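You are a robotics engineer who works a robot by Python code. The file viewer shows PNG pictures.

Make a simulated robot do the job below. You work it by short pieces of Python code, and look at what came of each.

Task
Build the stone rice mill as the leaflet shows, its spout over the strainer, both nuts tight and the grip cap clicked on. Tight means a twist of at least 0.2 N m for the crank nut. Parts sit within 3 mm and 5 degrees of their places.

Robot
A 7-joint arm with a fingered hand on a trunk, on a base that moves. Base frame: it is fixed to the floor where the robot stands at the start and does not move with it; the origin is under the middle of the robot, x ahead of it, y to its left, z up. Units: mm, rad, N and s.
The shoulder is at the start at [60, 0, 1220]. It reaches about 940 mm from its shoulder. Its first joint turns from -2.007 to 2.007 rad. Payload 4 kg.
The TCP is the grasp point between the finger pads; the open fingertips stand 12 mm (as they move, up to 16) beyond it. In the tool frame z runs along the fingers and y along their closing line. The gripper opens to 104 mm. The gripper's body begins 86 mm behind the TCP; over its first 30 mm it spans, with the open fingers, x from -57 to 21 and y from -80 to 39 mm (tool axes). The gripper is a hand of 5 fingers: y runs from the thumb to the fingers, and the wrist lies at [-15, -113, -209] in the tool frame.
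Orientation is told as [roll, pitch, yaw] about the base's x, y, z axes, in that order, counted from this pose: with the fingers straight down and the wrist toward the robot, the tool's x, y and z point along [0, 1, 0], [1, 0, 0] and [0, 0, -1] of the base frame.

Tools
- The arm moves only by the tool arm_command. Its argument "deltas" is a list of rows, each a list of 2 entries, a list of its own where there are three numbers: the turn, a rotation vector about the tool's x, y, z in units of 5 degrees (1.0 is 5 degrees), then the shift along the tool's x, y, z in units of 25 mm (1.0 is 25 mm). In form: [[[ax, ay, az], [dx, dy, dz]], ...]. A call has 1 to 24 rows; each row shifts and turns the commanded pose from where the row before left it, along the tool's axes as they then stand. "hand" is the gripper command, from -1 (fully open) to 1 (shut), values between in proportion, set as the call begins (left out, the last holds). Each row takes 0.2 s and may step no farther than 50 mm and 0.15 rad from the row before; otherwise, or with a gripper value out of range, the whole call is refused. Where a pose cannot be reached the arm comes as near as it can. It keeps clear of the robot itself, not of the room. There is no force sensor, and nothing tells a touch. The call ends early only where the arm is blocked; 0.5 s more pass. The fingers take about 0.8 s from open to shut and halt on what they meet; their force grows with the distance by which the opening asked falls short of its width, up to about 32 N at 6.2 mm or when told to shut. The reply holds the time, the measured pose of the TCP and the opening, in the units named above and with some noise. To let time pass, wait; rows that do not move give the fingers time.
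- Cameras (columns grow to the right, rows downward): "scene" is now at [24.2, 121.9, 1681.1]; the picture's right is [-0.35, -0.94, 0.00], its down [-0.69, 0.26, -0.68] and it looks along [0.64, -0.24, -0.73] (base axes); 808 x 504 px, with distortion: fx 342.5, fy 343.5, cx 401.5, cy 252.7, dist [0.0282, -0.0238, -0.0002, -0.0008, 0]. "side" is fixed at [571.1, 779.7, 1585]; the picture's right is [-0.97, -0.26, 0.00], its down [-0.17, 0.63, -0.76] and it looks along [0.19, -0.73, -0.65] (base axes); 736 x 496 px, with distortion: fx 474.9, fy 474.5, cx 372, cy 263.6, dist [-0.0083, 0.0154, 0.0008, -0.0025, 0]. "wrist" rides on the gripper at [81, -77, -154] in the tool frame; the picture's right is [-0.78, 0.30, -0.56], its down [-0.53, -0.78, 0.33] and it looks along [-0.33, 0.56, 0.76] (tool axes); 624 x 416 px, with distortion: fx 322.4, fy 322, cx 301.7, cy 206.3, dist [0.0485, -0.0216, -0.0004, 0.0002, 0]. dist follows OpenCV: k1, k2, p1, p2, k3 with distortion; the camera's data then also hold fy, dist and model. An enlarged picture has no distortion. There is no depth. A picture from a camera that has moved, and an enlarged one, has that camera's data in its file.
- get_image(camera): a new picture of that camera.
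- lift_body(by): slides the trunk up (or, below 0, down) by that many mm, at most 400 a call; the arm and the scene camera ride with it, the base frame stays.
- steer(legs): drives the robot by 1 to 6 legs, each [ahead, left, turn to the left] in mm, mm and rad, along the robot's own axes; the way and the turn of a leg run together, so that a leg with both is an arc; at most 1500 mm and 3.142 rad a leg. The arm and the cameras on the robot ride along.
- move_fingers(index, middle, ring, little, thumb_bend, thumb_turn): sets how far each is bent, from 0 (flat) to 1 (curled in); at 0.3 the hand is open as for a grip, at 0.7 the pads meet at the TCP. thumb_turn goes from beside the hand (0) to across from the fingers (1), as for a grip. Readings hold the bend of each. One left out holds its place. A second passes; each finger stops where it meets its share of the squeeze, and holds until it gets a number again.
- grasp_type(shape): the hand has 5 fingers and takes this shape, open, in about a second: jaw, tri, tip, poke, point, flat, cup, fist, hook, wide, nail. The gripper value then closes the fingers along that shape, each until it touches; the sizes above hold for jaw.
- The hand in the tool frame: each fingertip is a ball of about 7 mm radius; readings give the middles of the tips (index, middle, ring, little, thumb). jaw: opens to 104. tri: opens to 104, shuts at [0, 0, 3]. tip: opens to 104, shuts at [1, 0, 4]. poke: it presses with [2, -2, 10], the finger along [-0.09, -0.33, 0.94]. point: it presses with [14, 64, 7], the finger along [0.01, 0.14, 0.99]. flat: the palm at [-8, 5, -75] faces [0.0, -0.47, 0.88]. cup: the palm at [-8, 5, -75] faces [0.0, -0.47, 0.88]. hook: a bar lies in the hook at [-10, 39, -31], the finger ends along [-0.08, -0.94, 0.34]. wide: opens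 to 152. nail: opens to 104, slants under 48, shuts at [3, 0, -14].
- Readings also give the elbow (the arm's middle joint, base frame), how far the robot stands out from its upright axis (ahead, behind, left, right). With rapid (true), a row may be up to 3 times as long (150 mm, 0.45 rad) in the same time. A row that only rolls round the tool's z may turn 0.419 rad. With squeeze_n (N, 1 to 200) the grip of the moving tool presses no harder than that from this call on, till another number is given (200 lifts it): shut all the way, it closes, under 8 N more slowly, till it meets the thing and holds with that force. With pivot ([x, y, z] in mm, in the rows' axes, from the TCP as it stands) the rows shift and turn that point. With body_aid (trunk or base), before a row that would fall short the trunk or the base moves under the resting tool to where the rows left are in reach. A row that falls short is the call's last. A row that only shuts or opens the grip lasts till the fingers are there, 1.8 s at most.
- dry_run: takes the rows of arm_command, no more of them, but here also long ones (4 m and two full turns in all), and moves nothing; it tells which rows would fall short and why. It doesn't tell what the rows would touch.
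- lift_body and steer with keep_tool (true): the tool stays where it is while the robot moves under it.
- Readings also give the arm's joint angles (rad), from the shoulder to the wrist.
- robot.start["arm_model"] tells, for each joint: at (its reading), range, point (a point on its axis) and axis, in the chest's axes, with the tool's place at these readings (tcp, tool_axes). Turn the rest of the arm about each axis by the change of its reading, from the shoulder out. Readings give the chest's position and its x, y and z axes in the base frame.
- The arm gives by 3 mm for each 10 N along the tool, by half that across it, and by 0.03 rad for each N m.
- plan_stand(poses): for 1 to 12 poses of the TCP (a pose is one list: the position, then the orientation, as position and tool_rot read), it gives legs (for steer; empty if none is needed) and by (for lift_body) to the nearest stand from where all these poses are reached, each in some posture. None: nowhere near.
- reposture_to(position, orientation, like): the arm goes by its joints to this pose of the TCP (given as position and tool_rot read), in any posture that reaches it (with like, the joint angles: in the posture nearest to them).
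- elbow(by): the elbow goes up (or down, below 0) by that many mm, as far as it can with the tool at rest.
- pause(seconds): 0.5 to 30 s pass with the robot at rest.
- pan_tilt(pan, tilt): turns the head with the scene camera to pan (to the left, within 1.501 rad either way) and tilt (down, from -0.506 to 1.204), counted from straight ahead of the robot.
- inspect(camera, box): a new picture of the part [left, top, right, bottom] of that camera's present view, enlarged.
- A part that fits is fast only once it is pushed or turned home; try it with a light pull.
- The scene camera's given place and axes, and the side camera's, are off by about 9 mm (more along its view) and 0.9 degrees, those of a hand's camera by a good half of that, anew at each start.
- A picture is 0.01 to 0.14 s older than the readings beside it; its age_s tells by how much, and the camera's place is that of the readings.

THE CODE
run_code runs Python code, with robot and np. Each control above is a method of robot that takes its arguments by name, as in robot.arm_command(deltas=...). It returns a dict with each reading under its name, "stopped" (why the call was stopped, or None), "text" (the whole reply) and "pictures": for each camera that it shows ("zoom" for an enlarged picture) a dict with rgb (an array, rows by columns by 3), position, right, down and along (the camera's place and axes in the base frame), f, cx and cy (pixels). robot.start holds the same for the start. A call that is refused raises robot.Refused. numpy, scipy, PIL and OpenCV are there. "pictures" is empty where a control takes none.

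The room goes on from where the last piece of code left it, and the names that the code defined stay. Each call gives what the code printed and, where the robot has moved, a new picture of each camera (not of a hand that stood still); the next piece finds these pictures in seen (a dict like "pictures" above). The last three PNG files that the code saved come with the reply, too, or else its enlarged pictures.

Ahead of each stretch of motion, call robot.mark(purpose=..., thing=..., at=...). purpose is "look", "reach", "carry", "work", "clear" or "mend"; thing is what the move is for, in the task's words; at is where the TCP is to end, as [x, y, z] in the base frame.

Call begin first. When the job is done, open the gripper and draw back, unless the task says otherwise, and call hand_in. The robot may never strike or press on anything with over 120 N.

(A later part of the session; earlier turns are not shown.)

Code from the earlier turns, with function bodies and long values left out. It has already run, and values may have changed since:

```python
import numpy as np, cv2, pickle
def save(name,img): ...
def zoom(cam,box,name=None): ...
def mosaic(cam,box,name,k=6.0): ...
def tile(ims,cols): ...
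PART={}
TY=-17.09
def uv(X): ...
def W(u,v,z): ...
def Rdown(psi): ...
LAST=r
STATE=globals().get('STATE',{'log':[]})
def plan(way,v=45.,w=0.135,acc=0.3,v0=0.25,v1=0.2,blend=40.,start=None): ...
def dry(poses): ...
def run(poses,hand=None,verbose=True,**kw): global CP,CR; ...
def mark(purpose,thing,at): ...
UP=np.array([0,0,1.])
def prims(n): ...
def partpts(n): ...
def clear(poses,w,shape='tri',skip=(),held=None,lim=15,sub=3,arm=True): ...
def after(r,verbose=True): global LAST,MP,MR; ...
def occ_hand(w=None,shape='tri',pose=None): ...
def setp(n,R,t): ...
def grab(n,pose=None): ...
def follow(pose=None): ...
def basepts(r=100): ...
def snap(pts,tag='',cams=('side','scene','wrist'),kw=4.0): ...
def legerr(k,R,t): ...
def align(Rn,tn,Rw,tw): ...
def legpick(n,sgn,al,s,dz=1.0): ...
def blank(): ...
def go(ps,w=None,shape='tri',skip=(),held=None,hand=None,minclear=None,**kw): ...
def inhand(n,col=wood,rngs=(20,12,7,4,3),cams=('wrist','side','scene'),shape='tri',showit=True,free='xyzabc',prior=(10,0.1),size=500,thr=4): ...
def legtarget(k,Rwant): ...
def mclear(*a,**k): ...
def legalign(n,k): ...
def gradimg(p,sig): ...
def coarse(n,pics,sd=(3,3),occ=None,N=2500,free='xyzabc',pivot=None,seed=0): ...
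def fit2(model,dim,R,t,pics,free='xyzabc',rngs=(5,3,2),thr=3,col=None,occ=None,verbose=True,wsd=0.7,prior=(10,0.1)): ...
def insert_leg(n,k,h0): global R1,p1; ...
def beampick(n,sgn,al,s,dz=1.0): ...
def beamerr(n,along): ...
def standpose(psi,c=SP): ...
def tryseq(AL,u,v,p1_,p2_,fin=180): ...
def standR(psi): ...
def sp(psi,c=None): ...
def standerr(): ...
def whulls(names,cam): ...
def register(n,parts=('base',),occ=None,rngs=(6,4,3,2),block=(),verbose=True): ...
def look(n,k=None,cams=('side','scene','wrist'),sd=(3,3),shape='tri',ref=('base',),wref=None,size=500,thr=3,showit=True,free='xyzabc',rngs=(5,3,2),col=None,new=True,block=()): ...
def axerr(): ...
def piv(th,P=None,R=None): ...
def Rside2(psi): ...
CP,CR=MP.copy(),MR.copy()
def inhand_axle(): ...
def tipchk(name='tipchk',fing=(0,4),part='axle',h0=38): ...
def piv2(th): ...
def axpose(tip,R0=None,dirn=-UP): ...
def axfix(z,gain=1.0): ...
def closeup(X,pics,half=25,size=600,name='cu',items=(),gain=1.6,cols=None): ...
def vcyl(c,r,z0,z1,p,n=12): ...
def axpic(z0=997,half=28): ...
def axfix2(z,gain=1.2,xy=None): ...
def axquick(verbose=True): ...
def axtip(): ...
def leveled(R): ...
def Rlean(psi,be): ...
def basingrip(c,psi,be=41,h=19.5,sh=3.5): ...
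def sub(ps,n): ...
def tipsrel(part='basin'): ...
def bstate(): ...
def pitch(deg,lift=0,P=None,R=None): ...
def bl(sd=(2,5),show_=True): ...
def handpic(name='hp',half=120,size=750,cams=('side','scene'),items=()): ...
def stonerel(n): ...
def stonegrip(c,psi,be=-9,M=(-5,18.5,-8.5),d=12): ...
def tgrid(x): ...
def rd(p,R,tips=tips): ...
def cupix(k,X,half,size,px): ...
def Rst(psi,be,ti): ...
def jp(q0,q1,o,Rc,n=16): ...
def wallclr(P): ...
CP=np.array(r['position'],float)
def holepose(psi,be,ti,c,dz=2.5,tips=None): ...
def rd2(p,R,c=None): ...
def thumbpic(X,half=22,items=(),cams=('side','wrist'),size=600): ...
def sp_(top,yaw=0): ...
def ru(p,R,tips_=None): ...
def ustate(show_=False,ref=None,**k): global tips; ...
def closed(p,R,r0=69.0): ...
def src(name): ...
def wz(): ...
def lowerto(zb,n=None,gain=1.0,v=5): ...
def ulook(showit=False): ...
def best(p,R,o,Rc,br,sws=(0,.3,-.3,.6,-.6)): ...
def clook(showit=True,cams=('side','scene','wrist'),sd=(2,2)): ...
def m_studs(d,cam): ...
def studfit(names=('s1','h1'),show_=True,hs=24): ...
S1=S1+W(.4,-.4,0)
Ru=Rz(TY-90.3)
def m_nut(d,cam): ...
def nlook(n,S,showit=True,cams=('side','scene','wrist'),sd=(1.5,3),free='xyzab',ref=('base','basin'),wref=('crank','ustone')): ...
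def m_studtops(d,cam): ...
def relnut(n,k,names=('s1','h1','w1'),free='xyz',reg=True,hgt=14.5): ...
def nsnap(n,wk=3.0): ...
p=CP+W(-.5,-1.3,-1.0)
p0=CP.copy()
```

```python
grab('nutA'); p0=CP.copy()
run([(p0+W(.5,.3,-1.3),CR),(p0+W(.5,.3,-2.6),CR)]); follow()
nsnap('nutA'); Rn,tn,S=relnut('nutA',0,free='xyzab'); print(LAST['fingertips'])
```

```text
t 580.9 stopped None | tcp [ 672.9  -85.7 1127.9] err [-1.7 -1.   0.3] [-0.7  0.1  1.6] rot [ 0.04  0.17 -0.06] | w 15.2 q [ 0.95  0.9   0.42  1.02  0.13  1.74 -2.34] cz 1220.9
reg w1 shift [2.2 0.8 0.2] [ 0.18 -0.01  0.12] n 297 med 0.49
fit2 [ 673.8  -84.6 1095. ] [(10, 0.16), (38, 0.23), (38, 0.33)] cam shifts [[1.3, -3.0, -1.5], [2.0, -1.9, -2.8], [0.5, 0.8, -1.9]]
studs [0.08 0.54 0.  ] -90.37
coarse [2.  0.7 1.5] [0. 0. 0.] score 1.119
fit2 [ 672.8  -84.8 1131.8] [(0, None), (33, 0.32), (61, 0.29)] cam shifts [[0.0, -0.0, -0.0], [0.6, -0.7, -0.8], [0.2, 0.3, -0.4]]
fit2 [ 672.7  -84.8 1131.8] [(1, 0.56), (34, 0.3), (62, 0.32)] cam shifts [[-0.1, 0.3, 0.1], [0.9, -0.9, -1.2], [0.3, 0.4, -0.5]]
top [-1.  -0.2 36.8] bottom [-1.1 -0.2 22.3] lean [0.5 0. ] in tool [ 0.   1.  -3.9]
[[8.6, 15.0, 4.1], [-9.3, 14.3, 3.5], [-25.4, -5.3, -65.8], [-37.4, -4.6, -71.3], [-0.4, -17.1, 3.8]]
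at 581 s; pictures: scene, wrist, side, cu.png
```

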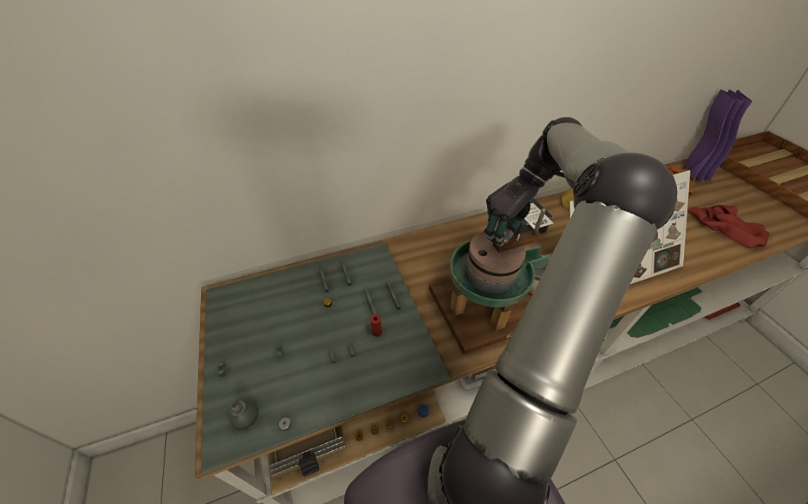

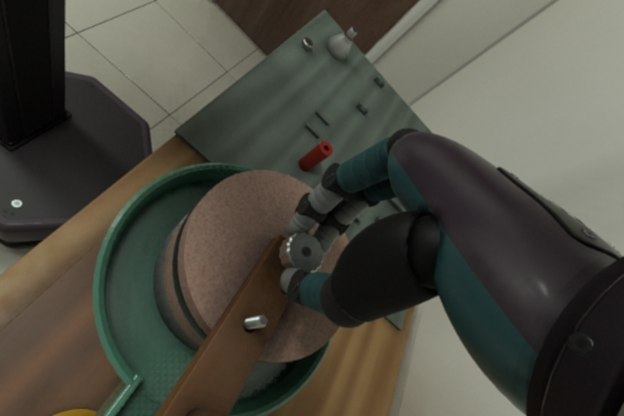

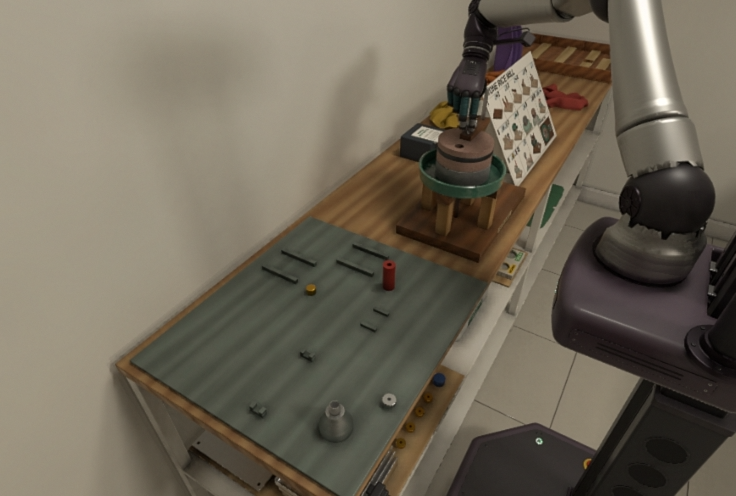

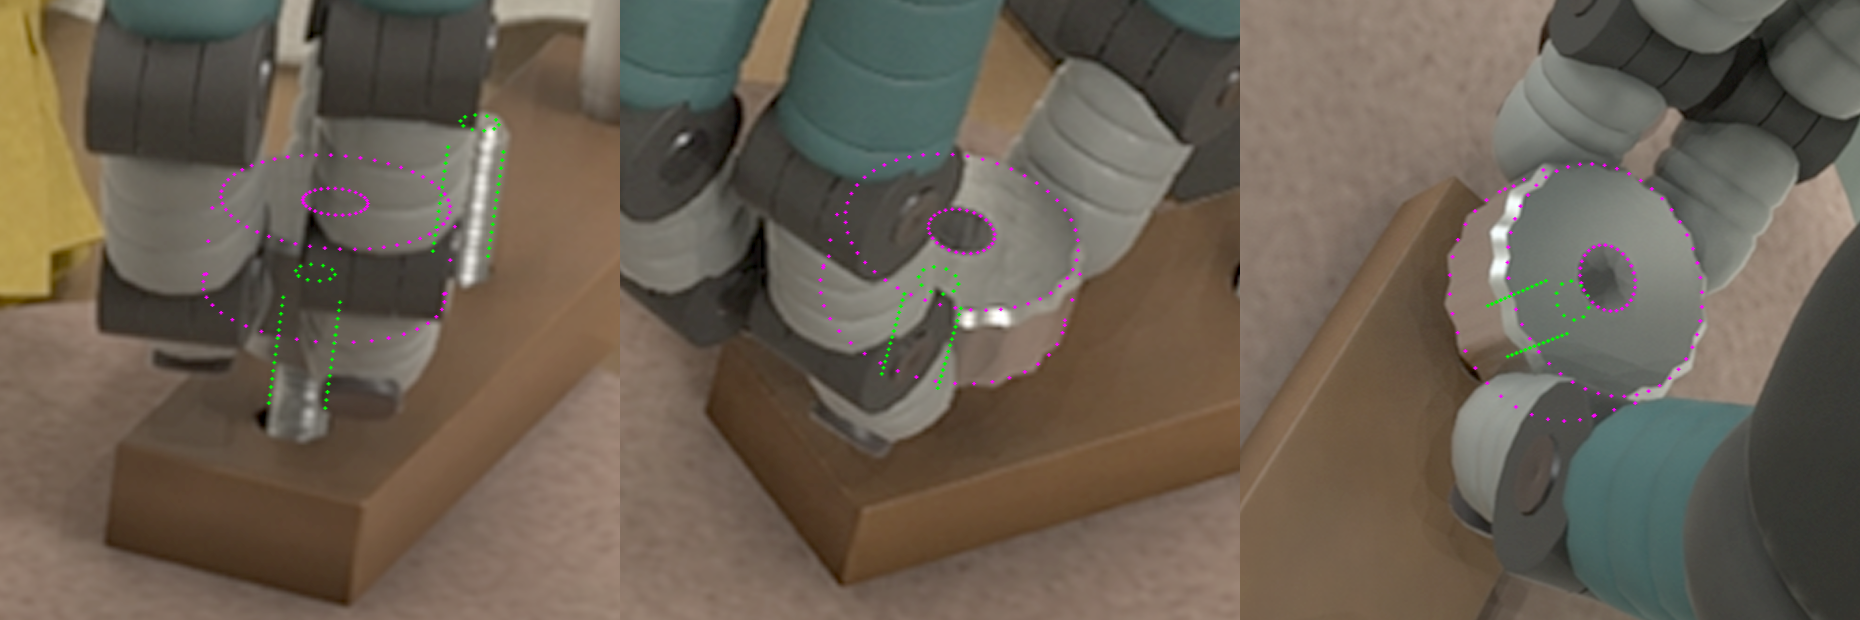

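```python
def nq(n,k,free='xyzab'):
    import io,contextlib; b=io.StringIO()
    with contextlib.redirect_stdout(b): nsnap(n); out=relnut(n,k,free=free)
    print('\n'.join(l for l in b.getvalue().split('\n') if l.startswith(('top','studs')))); return out
for i in range(2):
    grab('nutA'); p0=CP.copy(); z0=PART['nutA'][3][2]
    run([(p0+W(.15,0,-1.2),CR),(p0+W(.3,0,-2.4),CR),(p0+W(.3,0,-3.5),CR)]); follow()
    Rn,tn,S=nq('nutA',0); print(LAST['fingertips'])
    if z0-tn[2]<2.4: break
```

```text
t 581.7 stopped None | tcp [ 674.7  -85.6 1125. ] err [-0.3 -0.8  0.9] [-0.3  0.4  0.6] rot [ 0.07  0.1  -0.07] | w 15.2 q [ 0.95  0.91  0.41  1.02  0.13  1.73 -2.34] cz 1220.8
studs [0.05 0.54 0.  ] -90.29
top [-0.5 -0.6 33. ] bottom [-0.7 -0.7 18.5] lean [0.8 0.6] in tool [ 1.4  0.7 -3. ]
[[8.6, 15.0, 4.1], [-9.3, 14.3, 3.5], [-25.4, -5.3, -65.8], [-37.4, -4.6, -71.3], [-0.4, -17.1, 3.8]]
t 582.4 stopped None | tcp [ 673.2  -85.8 1121.4] err [-2.  -1.   0.8] [-0.4  1.1  2.1] rot [ 0.02  0.2  -0.01] | w 15.3 q [ 0.94  0.91  0.41  1.02  0.13  1.72 -2.34] cz 1220.9
studs [ 0.25 -0.11  0.  ] -90.24
top [-0.8  0.2 29.2] bottom [-1.2  0.6 14.7] lean [ 1.5 -1.7] in tool [-0.1  0.7 -2.7]
[[8.6, 15.0, 4.1], [-9.3, 14.3, 3.5], [-25.4, -5.3, -65.8], [-37.4, -4.6, -71.3], [-0.4, -17.1, 3.8]]
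at 582 s; pictures: scene, wrist, side, cu.png
```

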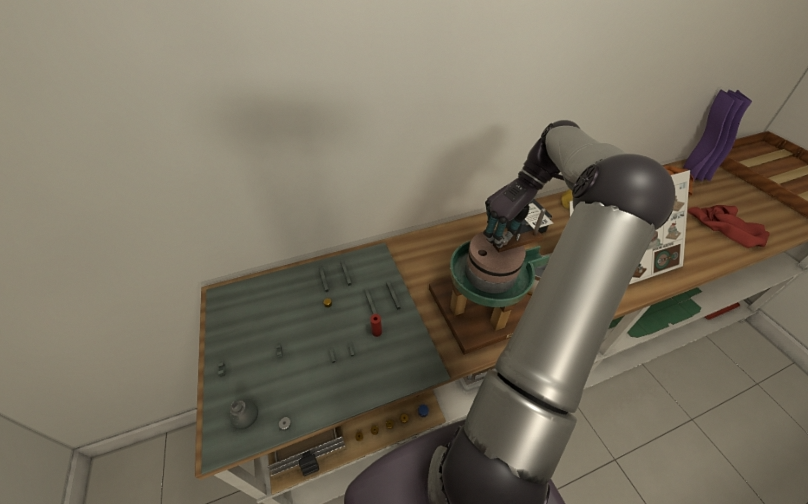

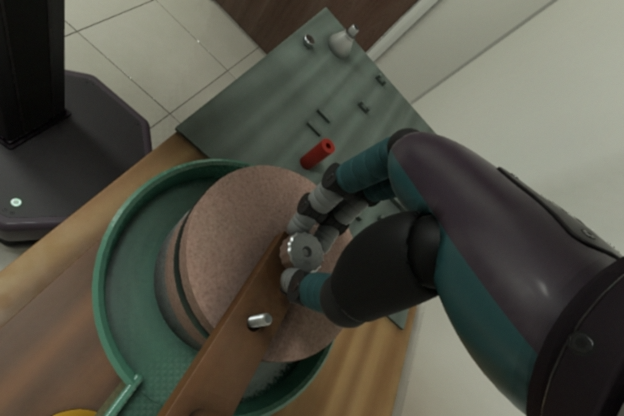

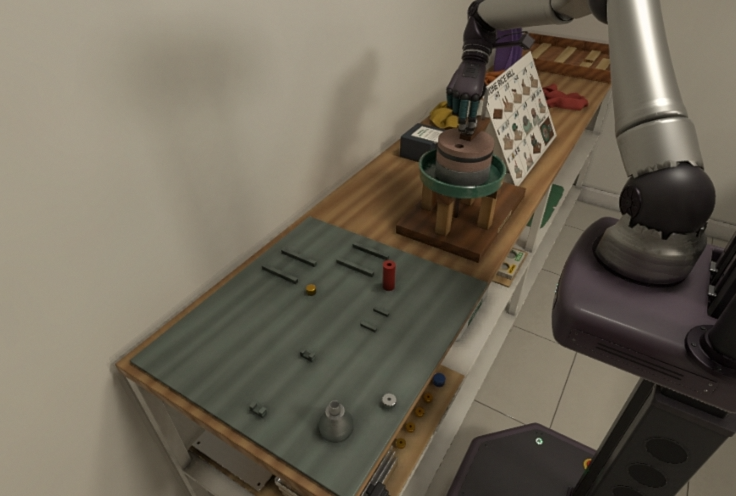

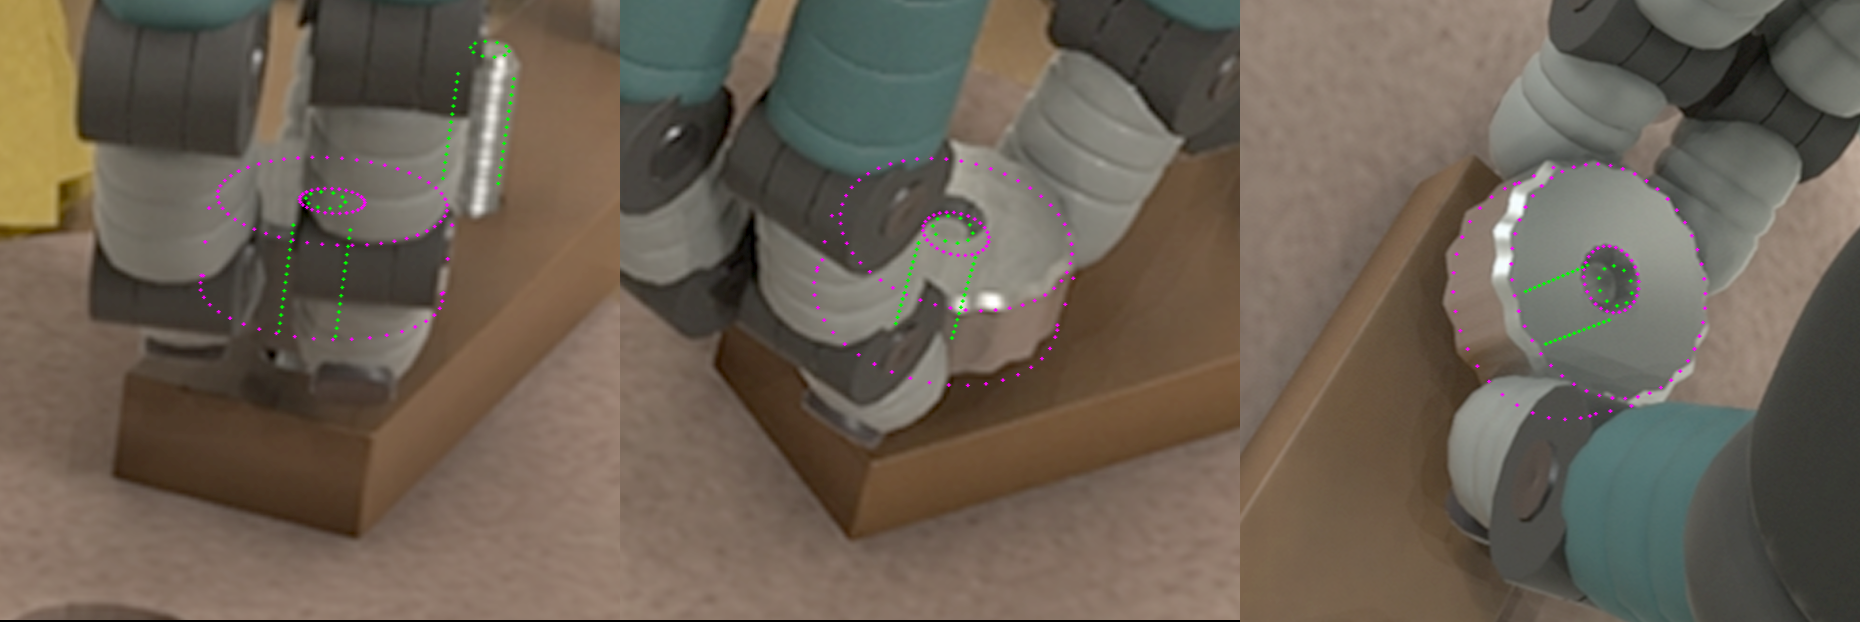

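```python
grab('nutA'); p0=CP.copy(); z0=PART['nutA'][3][2]
run([(p0+W(0,0,-1.2),CR),(p0+W(0,0,-2.5),CR)]); follow()
Rn,tn,S=nq('nutA',0); print(LAST['fingertips'])
z=zoom('wrist',[270,218,340,285])['rgb']; save('zz',(z*1.5).clip(0,255).astype(np.uint8))
```

```text
t 583.5 stopped None | tcp [ 675.3  -85.4 1121.5] err [ 0.1 -0.6  3.4] [-0.7  0.4  3.3] rot [ 0.11  0.13 -0.04] | w 16.1 q [ 0.94  0.91  0.41  1.02  0.13  1.72 -2.35] cz 1220.8
studs [0.06 0.51 0.  ] -90.28
top [ 0.  -0.1 30.9] bottom [-0.5 -0.3 16.4] lean [2. 1.] in tool [ 1.4  1.  -4.4]
[[8.6, 15.0, 4.1], [-9.3, 14.3, 3.5], [-25.4, -5.3, -65.8], [-37.4, -4.6, -71.3], [-0.4, -17.1, 3.8]]
at 583 s; pictures: scene, wrist, side, cu.png, zz.png
```

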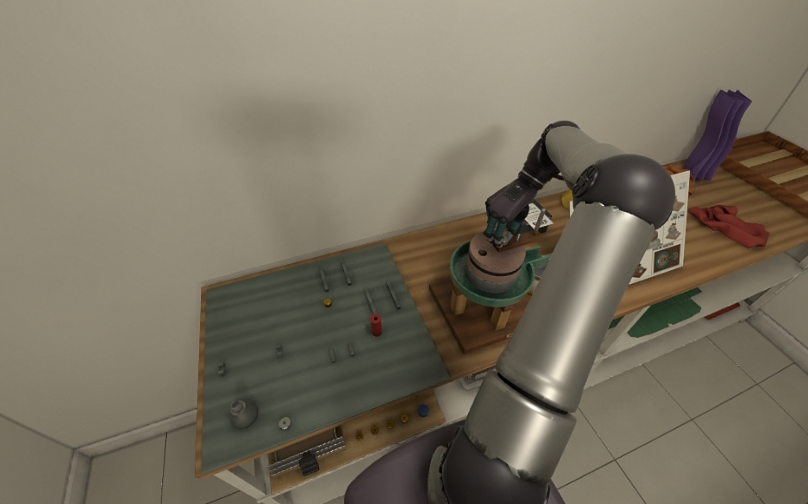

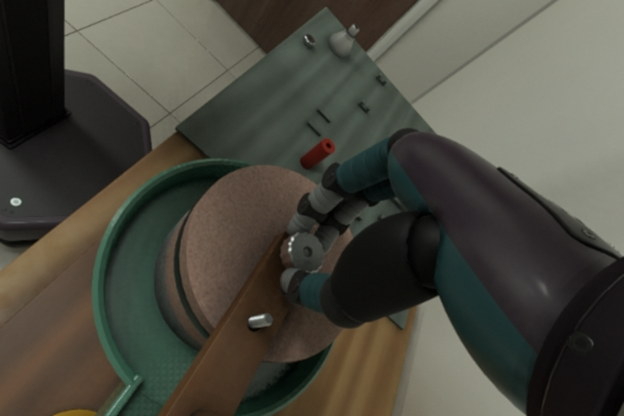

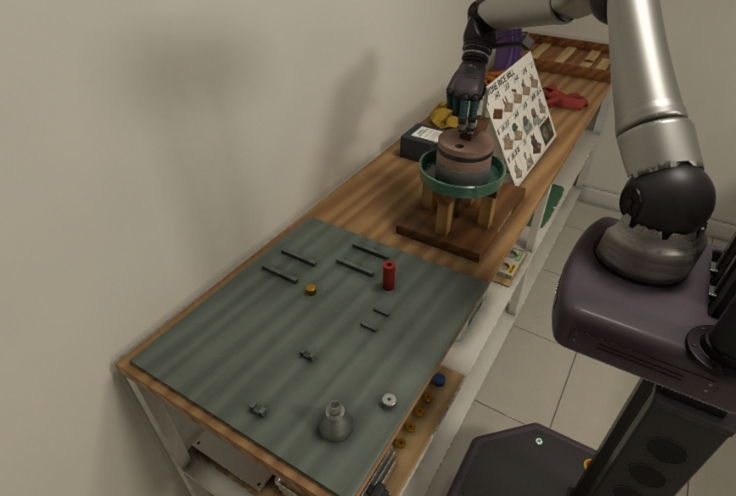

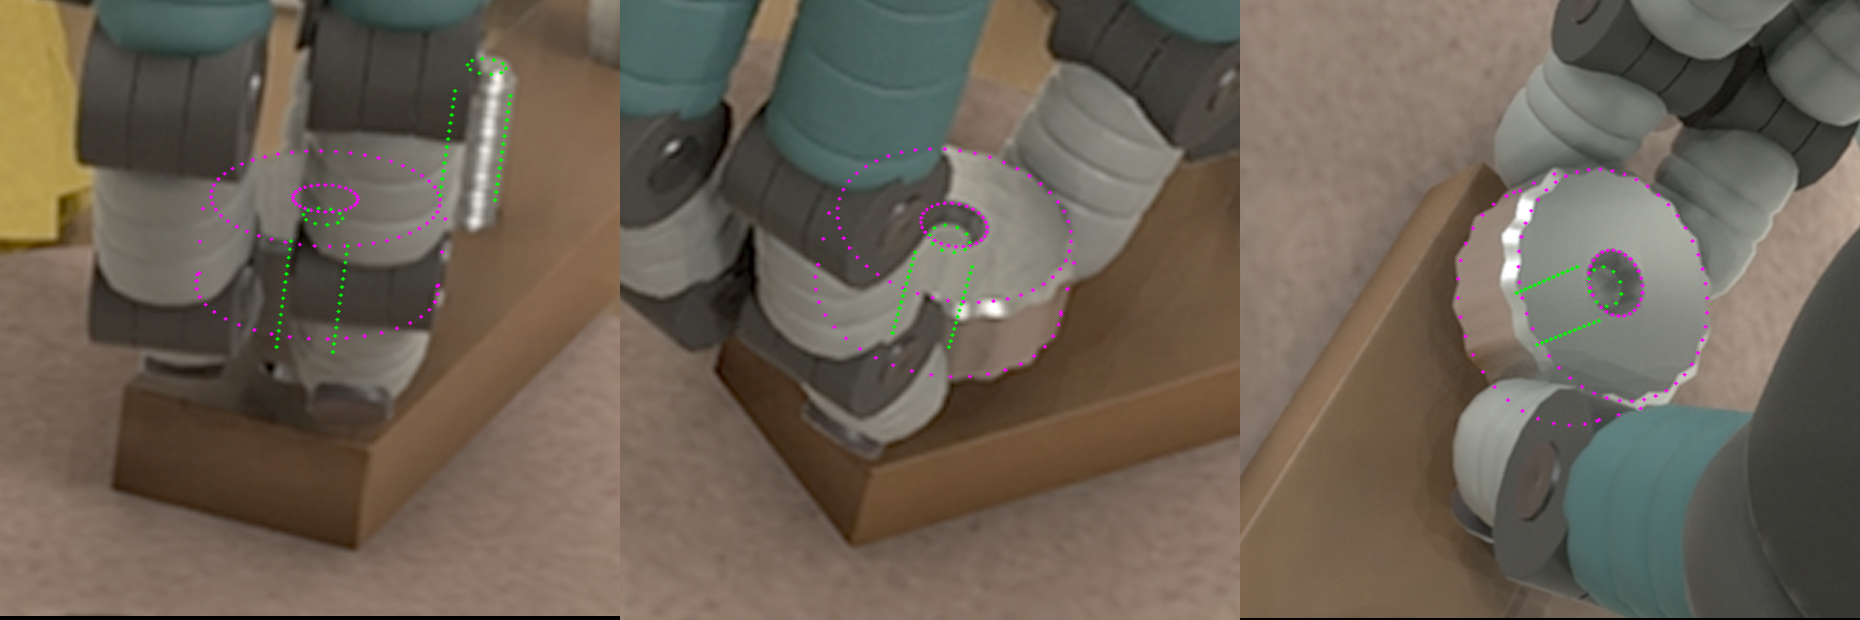

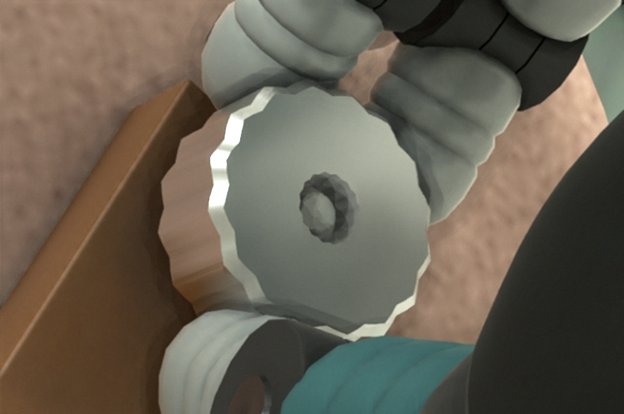

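```python
def psiof(R): return (np.degrees(np.arctan2(R[1,1],R[0,1]))-TY+180)%360-180
def twist(a0,a1,p1,w=0.14,acc=.35,**kw):
    n=max(2,int(abs(a1-a0)/30)+1); way=[(CP+(p1-CP)*s,Rdown(a0+(a1-a0)*s),0.01) for s in np.linspace(0,1,n+1)[1:]]
    # speed profile on the angle only
    A=np.radians(abs(a1-a0)); x=np.linspace(0,A,400); m=(x[1:]+x[:-1])/2
    sp=np.minimum(1,np.minimum(np.sqrt(.16+2*acc*m/w),np.sqrt(.16+2*acc*(A-m)/w))); T=np.r_[0,np.cumsum(np.diff(x)/w/sp)]
    N=int(np.ceil(T[-1])); s=np.interp(np.linspace(0,T[-1],N+1)[1:],T,x)/A
    return [(CP+(p1-CP)*k,Rdown(a0+(a1-a0)*k)) for k in s]
print(psiof(CR))
grab('nutA'); mark('work','first nut',CP)
p1=S1+W(.3,0,0); p1[2]=CP[2]-0.2
ps=twist(100,10,p1); print(len(ps)); go(ps); follow()
setp('nutA',np.eye(3),S1+UP*29.7)
Rn,tn,S=nq('nutA',0,free='xyz'); print(LAST['fingertips'])
z=zoom('wrist',[270,218,340,285])['rgb']; save('zz',(z*1.5).clip(0,255).astype(np.uint8))
```

```text
100.0
13
t 586.6 stopped None | tcp [ 673.8  -86.4 1121. ] err [-0.2 -1.3  3.1] [-0.8  0.4  3.8] rot [-0.19  0.08 -0.03] | w 15.5 q [ 1.02  0.48  0.24  1.71  0.68  0.69 -1.47] cz 1221.3
studs [0.13 0.13 0.  ] -90.27
top [-0.2  0.3 30.8] bottom [-0.2  0.3 16.3] lean [0. 0.] in tool [ 1.7  0.1 -4.8]
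[[9.6, 14.4, 3.0], [-9.3, 14.3, 3.5], [-25.4, -5.3, -65.8], [-37.4, -4.6, -71.3], [-0.4, -17.1, 3.8]]
at 587 s; pictures: scene, wrist, side, cu.png, zz.png
```

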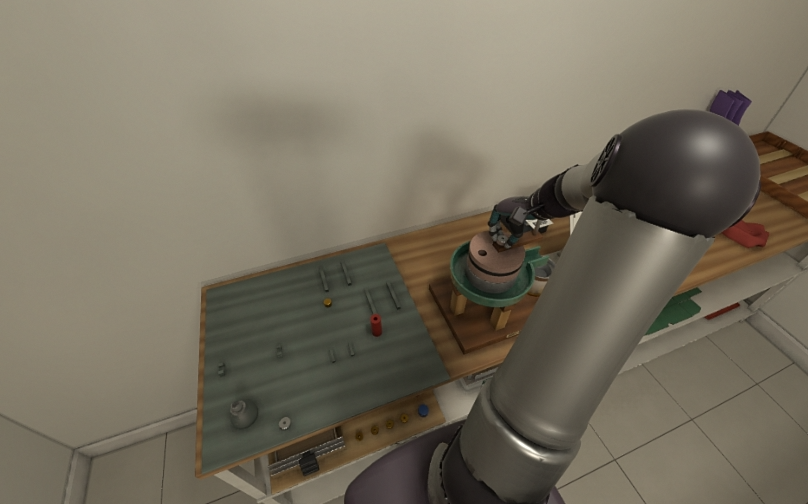

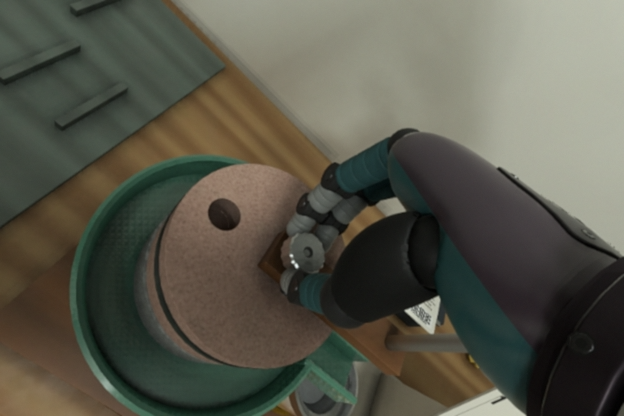

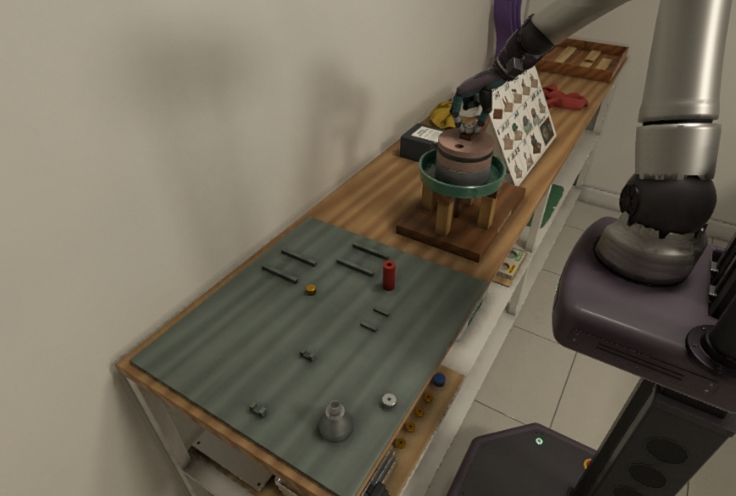

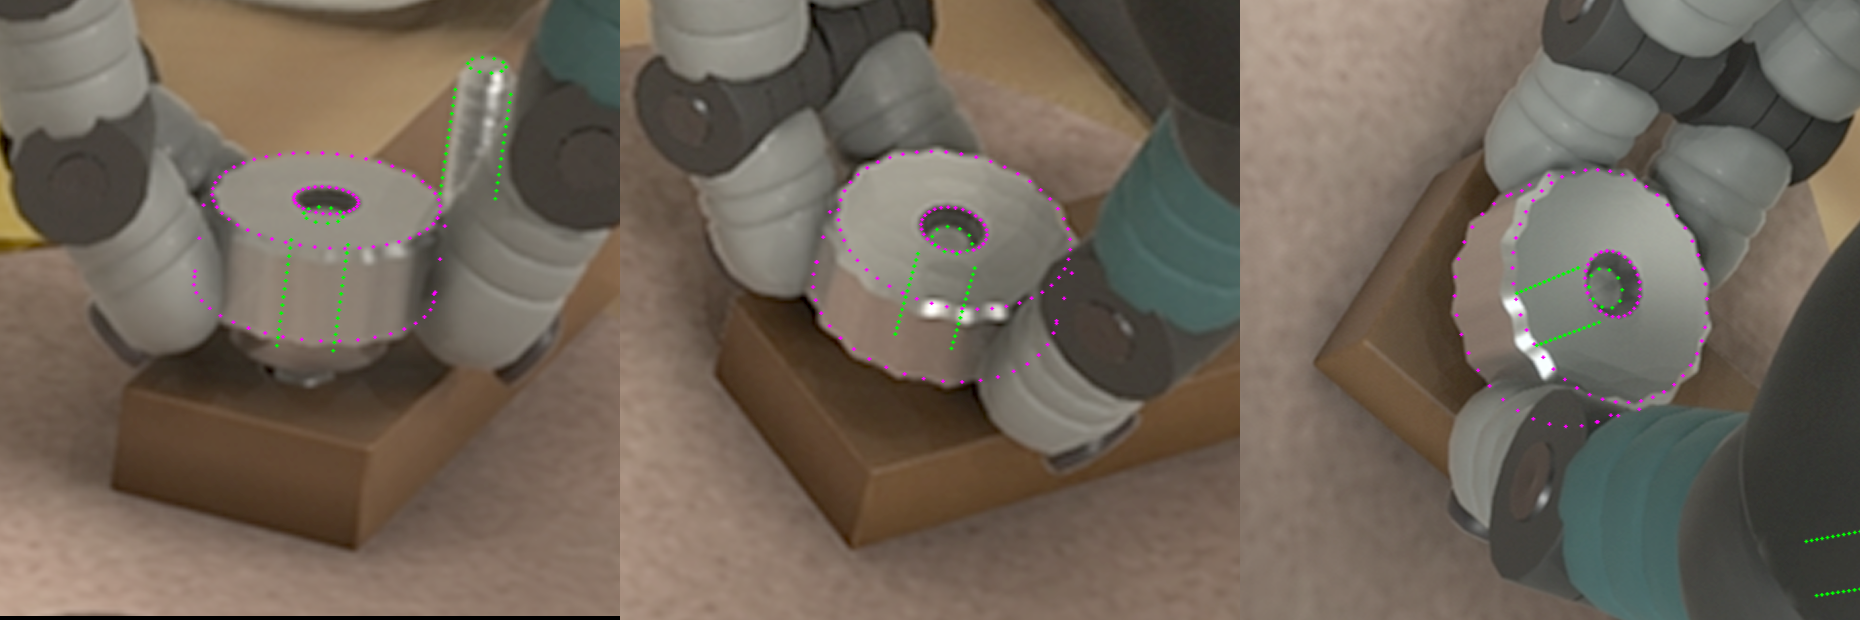

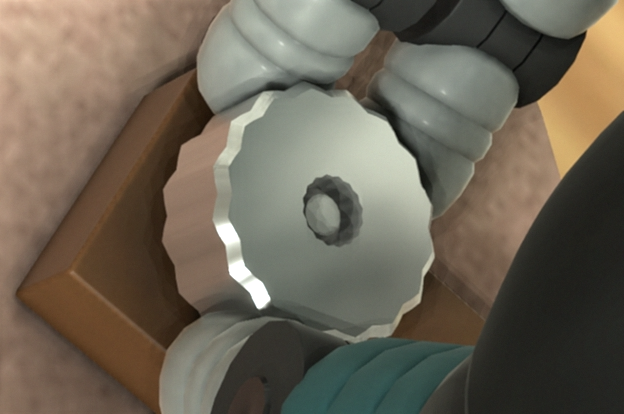

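```python
ZZ=[z.copy()]
p1=CP.copy(); ps=twist(10,-90,p1,w=.12); print(len(ps)); go(ps)
setp('nutA',np.eye(3),S1+UP*30.3)
Rn,tn,S=nq('nutA',0,free='xyz'); print(LAST['fingertips'])
z=zoom('wrist',[270,218,340,285])['rgb']; ZZ.append(z.copy()); save('zz',(tile(ZZ[-2:],2)*1.5).clip(0,255).astype(np.uint8))
```

```text
16
t 590.4 stopped None | tcp [ 672.7  -85.1 1121.2] err [-1.3 -0.   3.3] [-1.3  0.9  3. ] rot [-0.25  0.19 -0.12] | w 15.5 q [-0.41  0.82 -1.22  1.75  0.33  0.68  0.83] cz 1220.6
studs [0. 0. 0.] -90.3
top [ 0.1  0.3 30.3] bottom [ 0.1  0.3 15.8] lean [0. 0.] in tool [ 1.1 -0.3 -4.1]
[[8.7, 15.6, 4.2], [-9.2, 13.7, 4.2], [-25.4, -5.3, -65.8], [-37.4, -4.6, -71.3], [-0.4, -17.1, 3.8]]
at 590 s; pictures: scene, wrist, side, cu.png, zz.png
```

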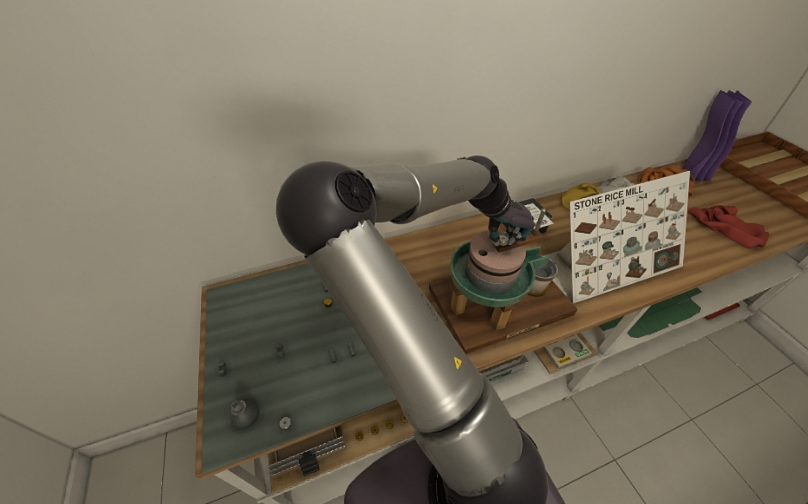

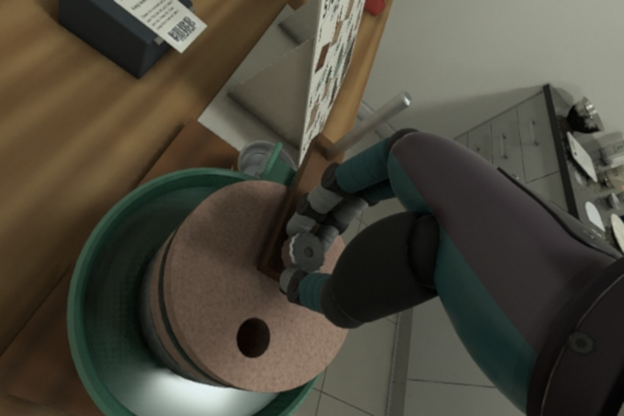

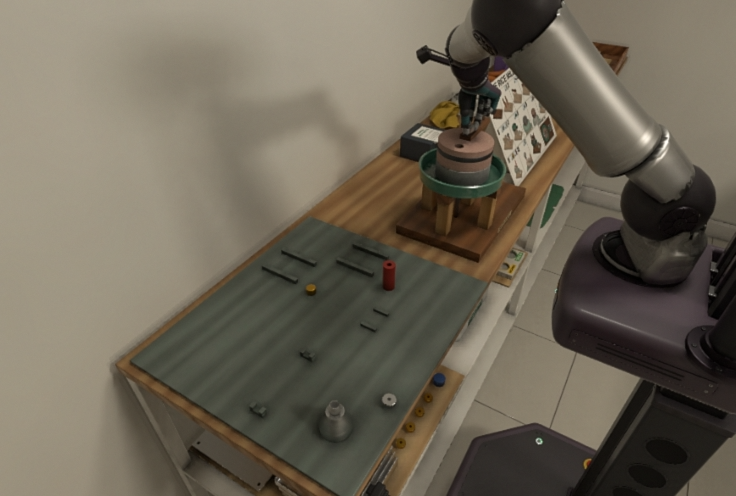

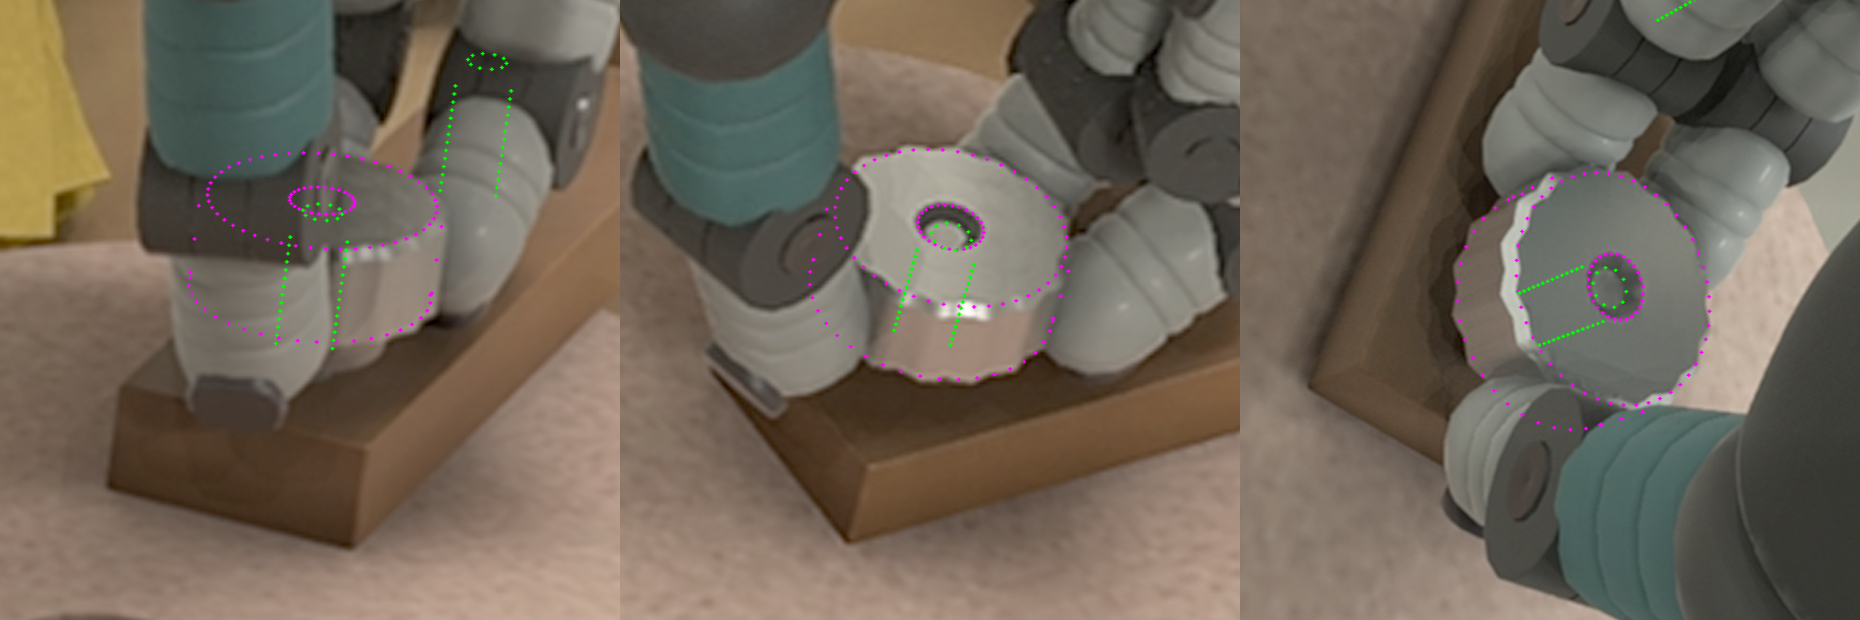

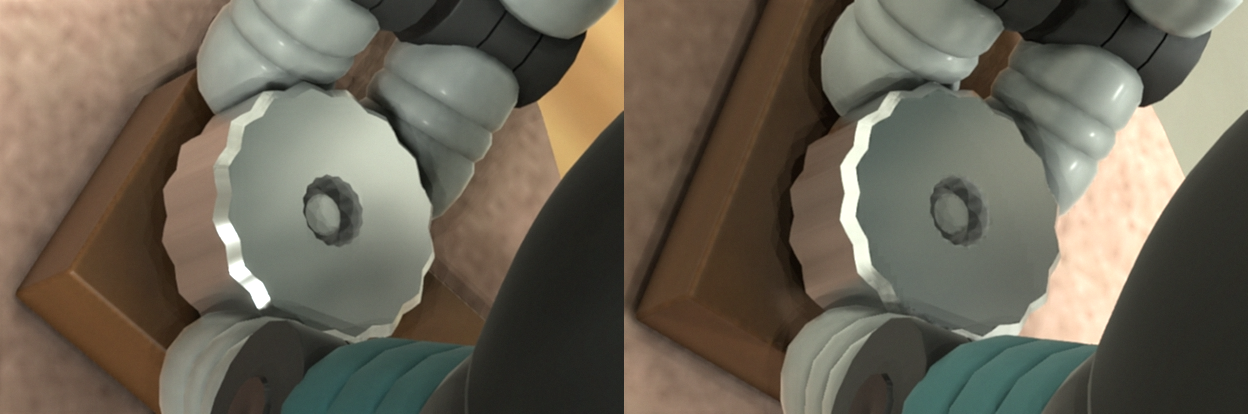

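```python
p1=CP+W(.5,0,0); ps=twist(-90,-185,p1,w=.14); print(len(ps),dry(ps)); clear(ps,22,'tri',skip=('nutA',),lim=15); go(ps)
setp('nutA',np.eye(3),S1+UP*30.1)
Rn,tn,S=nq('nutA',0,free='xyz'); print(LAST['fingertips'])
z=zoom('wrist',[270,218,340,285])['rgb']; ZZ.append(z.copy()); save('zz',(tile(ZZ[-2:],2)*1.5).clip(0,255).astype(np.uint8))
```

```text
13 every row is in reach
fingertips at the last pose, as now bent (base frame): [[601.0, -282.0, 1115.0], [609.0, -266.0, 1115.0], [633.0, -258.0, 1185.0], [637.0, -247.0, 1190.0], [634.0, -286.0, 1116.0]]
clear: crank/middle -0.2@0, crank/thumb 0.4@6, crank/index 0.8@0, ustone/middle 5.3@0, ustone/thumb 7.2@0, ustone/index 7.6@3 of 13
t 593.5 stopped None | tcp [ 673.   -84.4 1121. ] err [-1.5  0.7  3.1] [-0.5  2.1  3.1] rot [-0.03  0.51  0.35] | w 15.5 q [ 0.    1.23 -1.32  1.03  0.61  1.94  2.16] cz 1221.5
studs [0.42 0.23 0.  ] -90.19
top [-0.4 -0.1 30. ] bottom [-0.4 -0.1 15.5] lean [0. 0.] in tool [ 0.5 -0.7 -4. ]
[[7.4, 14.4, 3.8], [-8.2, 15.3, 4.0], [-25.4, -5.3, -65.8], [-37.4, -4.6, -71.3], [-0.4, -17.1, 3.8]]
at 593 s; pictures: scene, wrist, side, cu.png, zz.png
```

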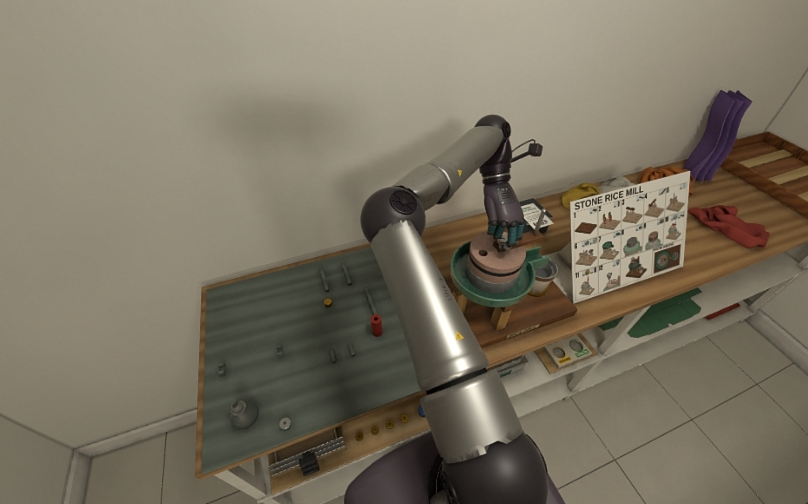

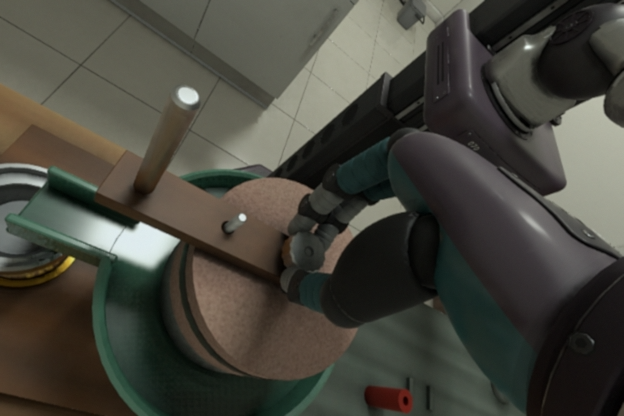

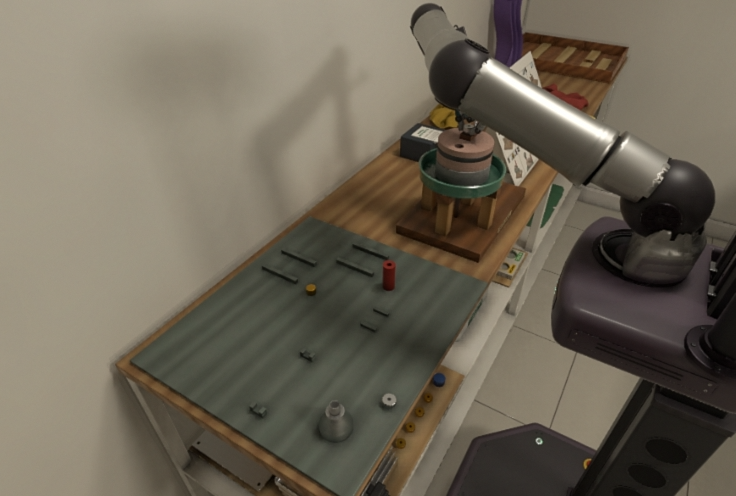

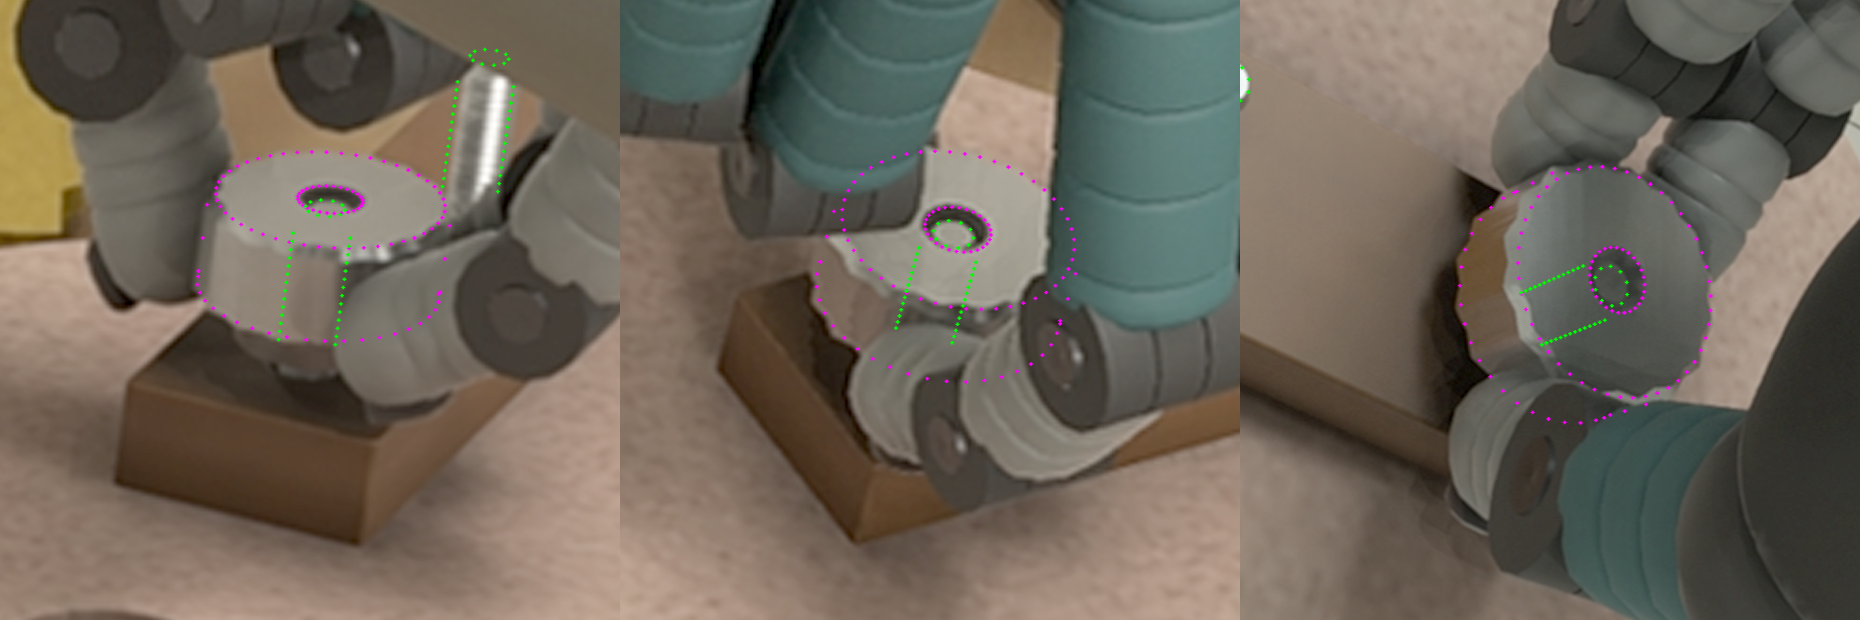

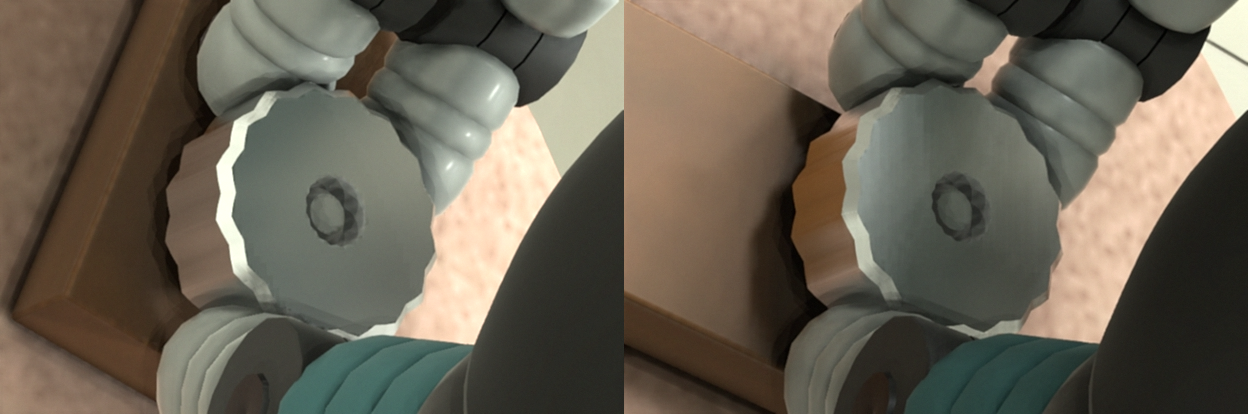

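```python
STATE['held']=None; setp('nutA',np.eye(3),S1+UP*30.0)
print(type(prims('nutA')),prims('nutA'))
S2=S1+Ru@[43.7,0,0]
import io,contextlib
def cstr(*a,**k):
    b=io.StringIO()
    with contextlib.redirect_stdout(b): clear(*a,**k)
    return b.getvalue().strip()
for psi in (-100,-110,-120,-130,-140,-160,-190,110,90,70,60,50,40,30):
    print(psi,cstr([(S2+UP*27,Rdown(psi))],21,'tri',skip=('ustone',),lim=13))
R_,t_=look('nutB',cams=('side','scene'),sd=(2,0.01),shape=None,ref=None,free='xyz',showit=False,rngs=(3,2,2)); blank()
```

```text
<class 'list'> [('c', array([[1., 0., 0.],
       [0., 1., 0.],
       [0., 0., 1.]]), array([ 618.92, -279.33, 1125.  ]), 12.5, 12.5, -14, 0)]
-100 clear: crank/index 1.6@0, nutA/thumb 3.5@0, crank/middle 3.9@0, crank/thumb 4.5@0 of 1
-110 clear: crank/index 1.7@0, crank/middle 4.0@0, crank/thumb 4.5@0, nutA/thumb 5.0@0 of 1
-120 clear: crank/thumb 4.5@0, crank/middle 4.5@0, crank/index 4.6@0, nutA/thumb 7.3@0 of 1
-130 clear: crank/thumb 4.5@0, crank/index 4.9@0, crank/middle 5.1@0, nutA/thumb 10.2@0 of 1
-140 clear: crank/thumb 4.5@0, crank/index 4.9@0, crank/middle 5.6@0 of 1
-160 clear: crank/thumb 4.6@0, crank/index 4.9@0, crank/middle 5.8@0 of 1
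-190 clear: crank/middle 4.3@0, crank/thumb 4.7@0, crank/index 6.3@0 of 1
110 clear: nutA/middle -3.4@0, crank/middle 3.9@0, crank/thumb 4.5@0, crank/index 5.0@0, nutA/index 10.9@0 of 1
90 clear: nutA/middle -1.2@0, crank/thumb 3.6@0, crank/middle 3.9@0, nutA/index 4.1@0, crank/index 4.9@0 of 1
70 clear: nutA/index 0.8@0, crank/middle 3.9@0, crank/thumb 4.5@0, crank/index 4.9@0, nutA/middle 7.0@0 of 1
60 clear: nutA/index 1.1@0, crank/middle 4.0@0, crank/thumb 4.5@0, crank/index 4.9@0, nutA/middle 12.2@0 of 1
50 clear: nutA/index 2.8@0, crank/middle 4.3@0, crank/thumb 4.5@0, crank/index 4.9@0 of 1
40 clear: crank/thumb 4.5@0, crank/middle 4.6@0, crank/index 4.9@0, nutA/index 5.5@0, crank/little 10.5@0 of 1
30 clear: crank/little 3.4@0, crank/middle 4.8@0, crank/thumb 4.8@0, crank/index 4.9@0, nutA/index 8.8@0, crank/ring 11.3@0 of 1
coarse [0.  0.2 1.7] [0. 0. 0.] score 1.217
fit2 [545.9 493.1 873.2] [(103, 0.24), (105, 0.17)] cam shifts [[-0.0, 0.1, 0.2], [-0.2, -0.1, 0.5]]
at 593 s; pictures: z.png
```

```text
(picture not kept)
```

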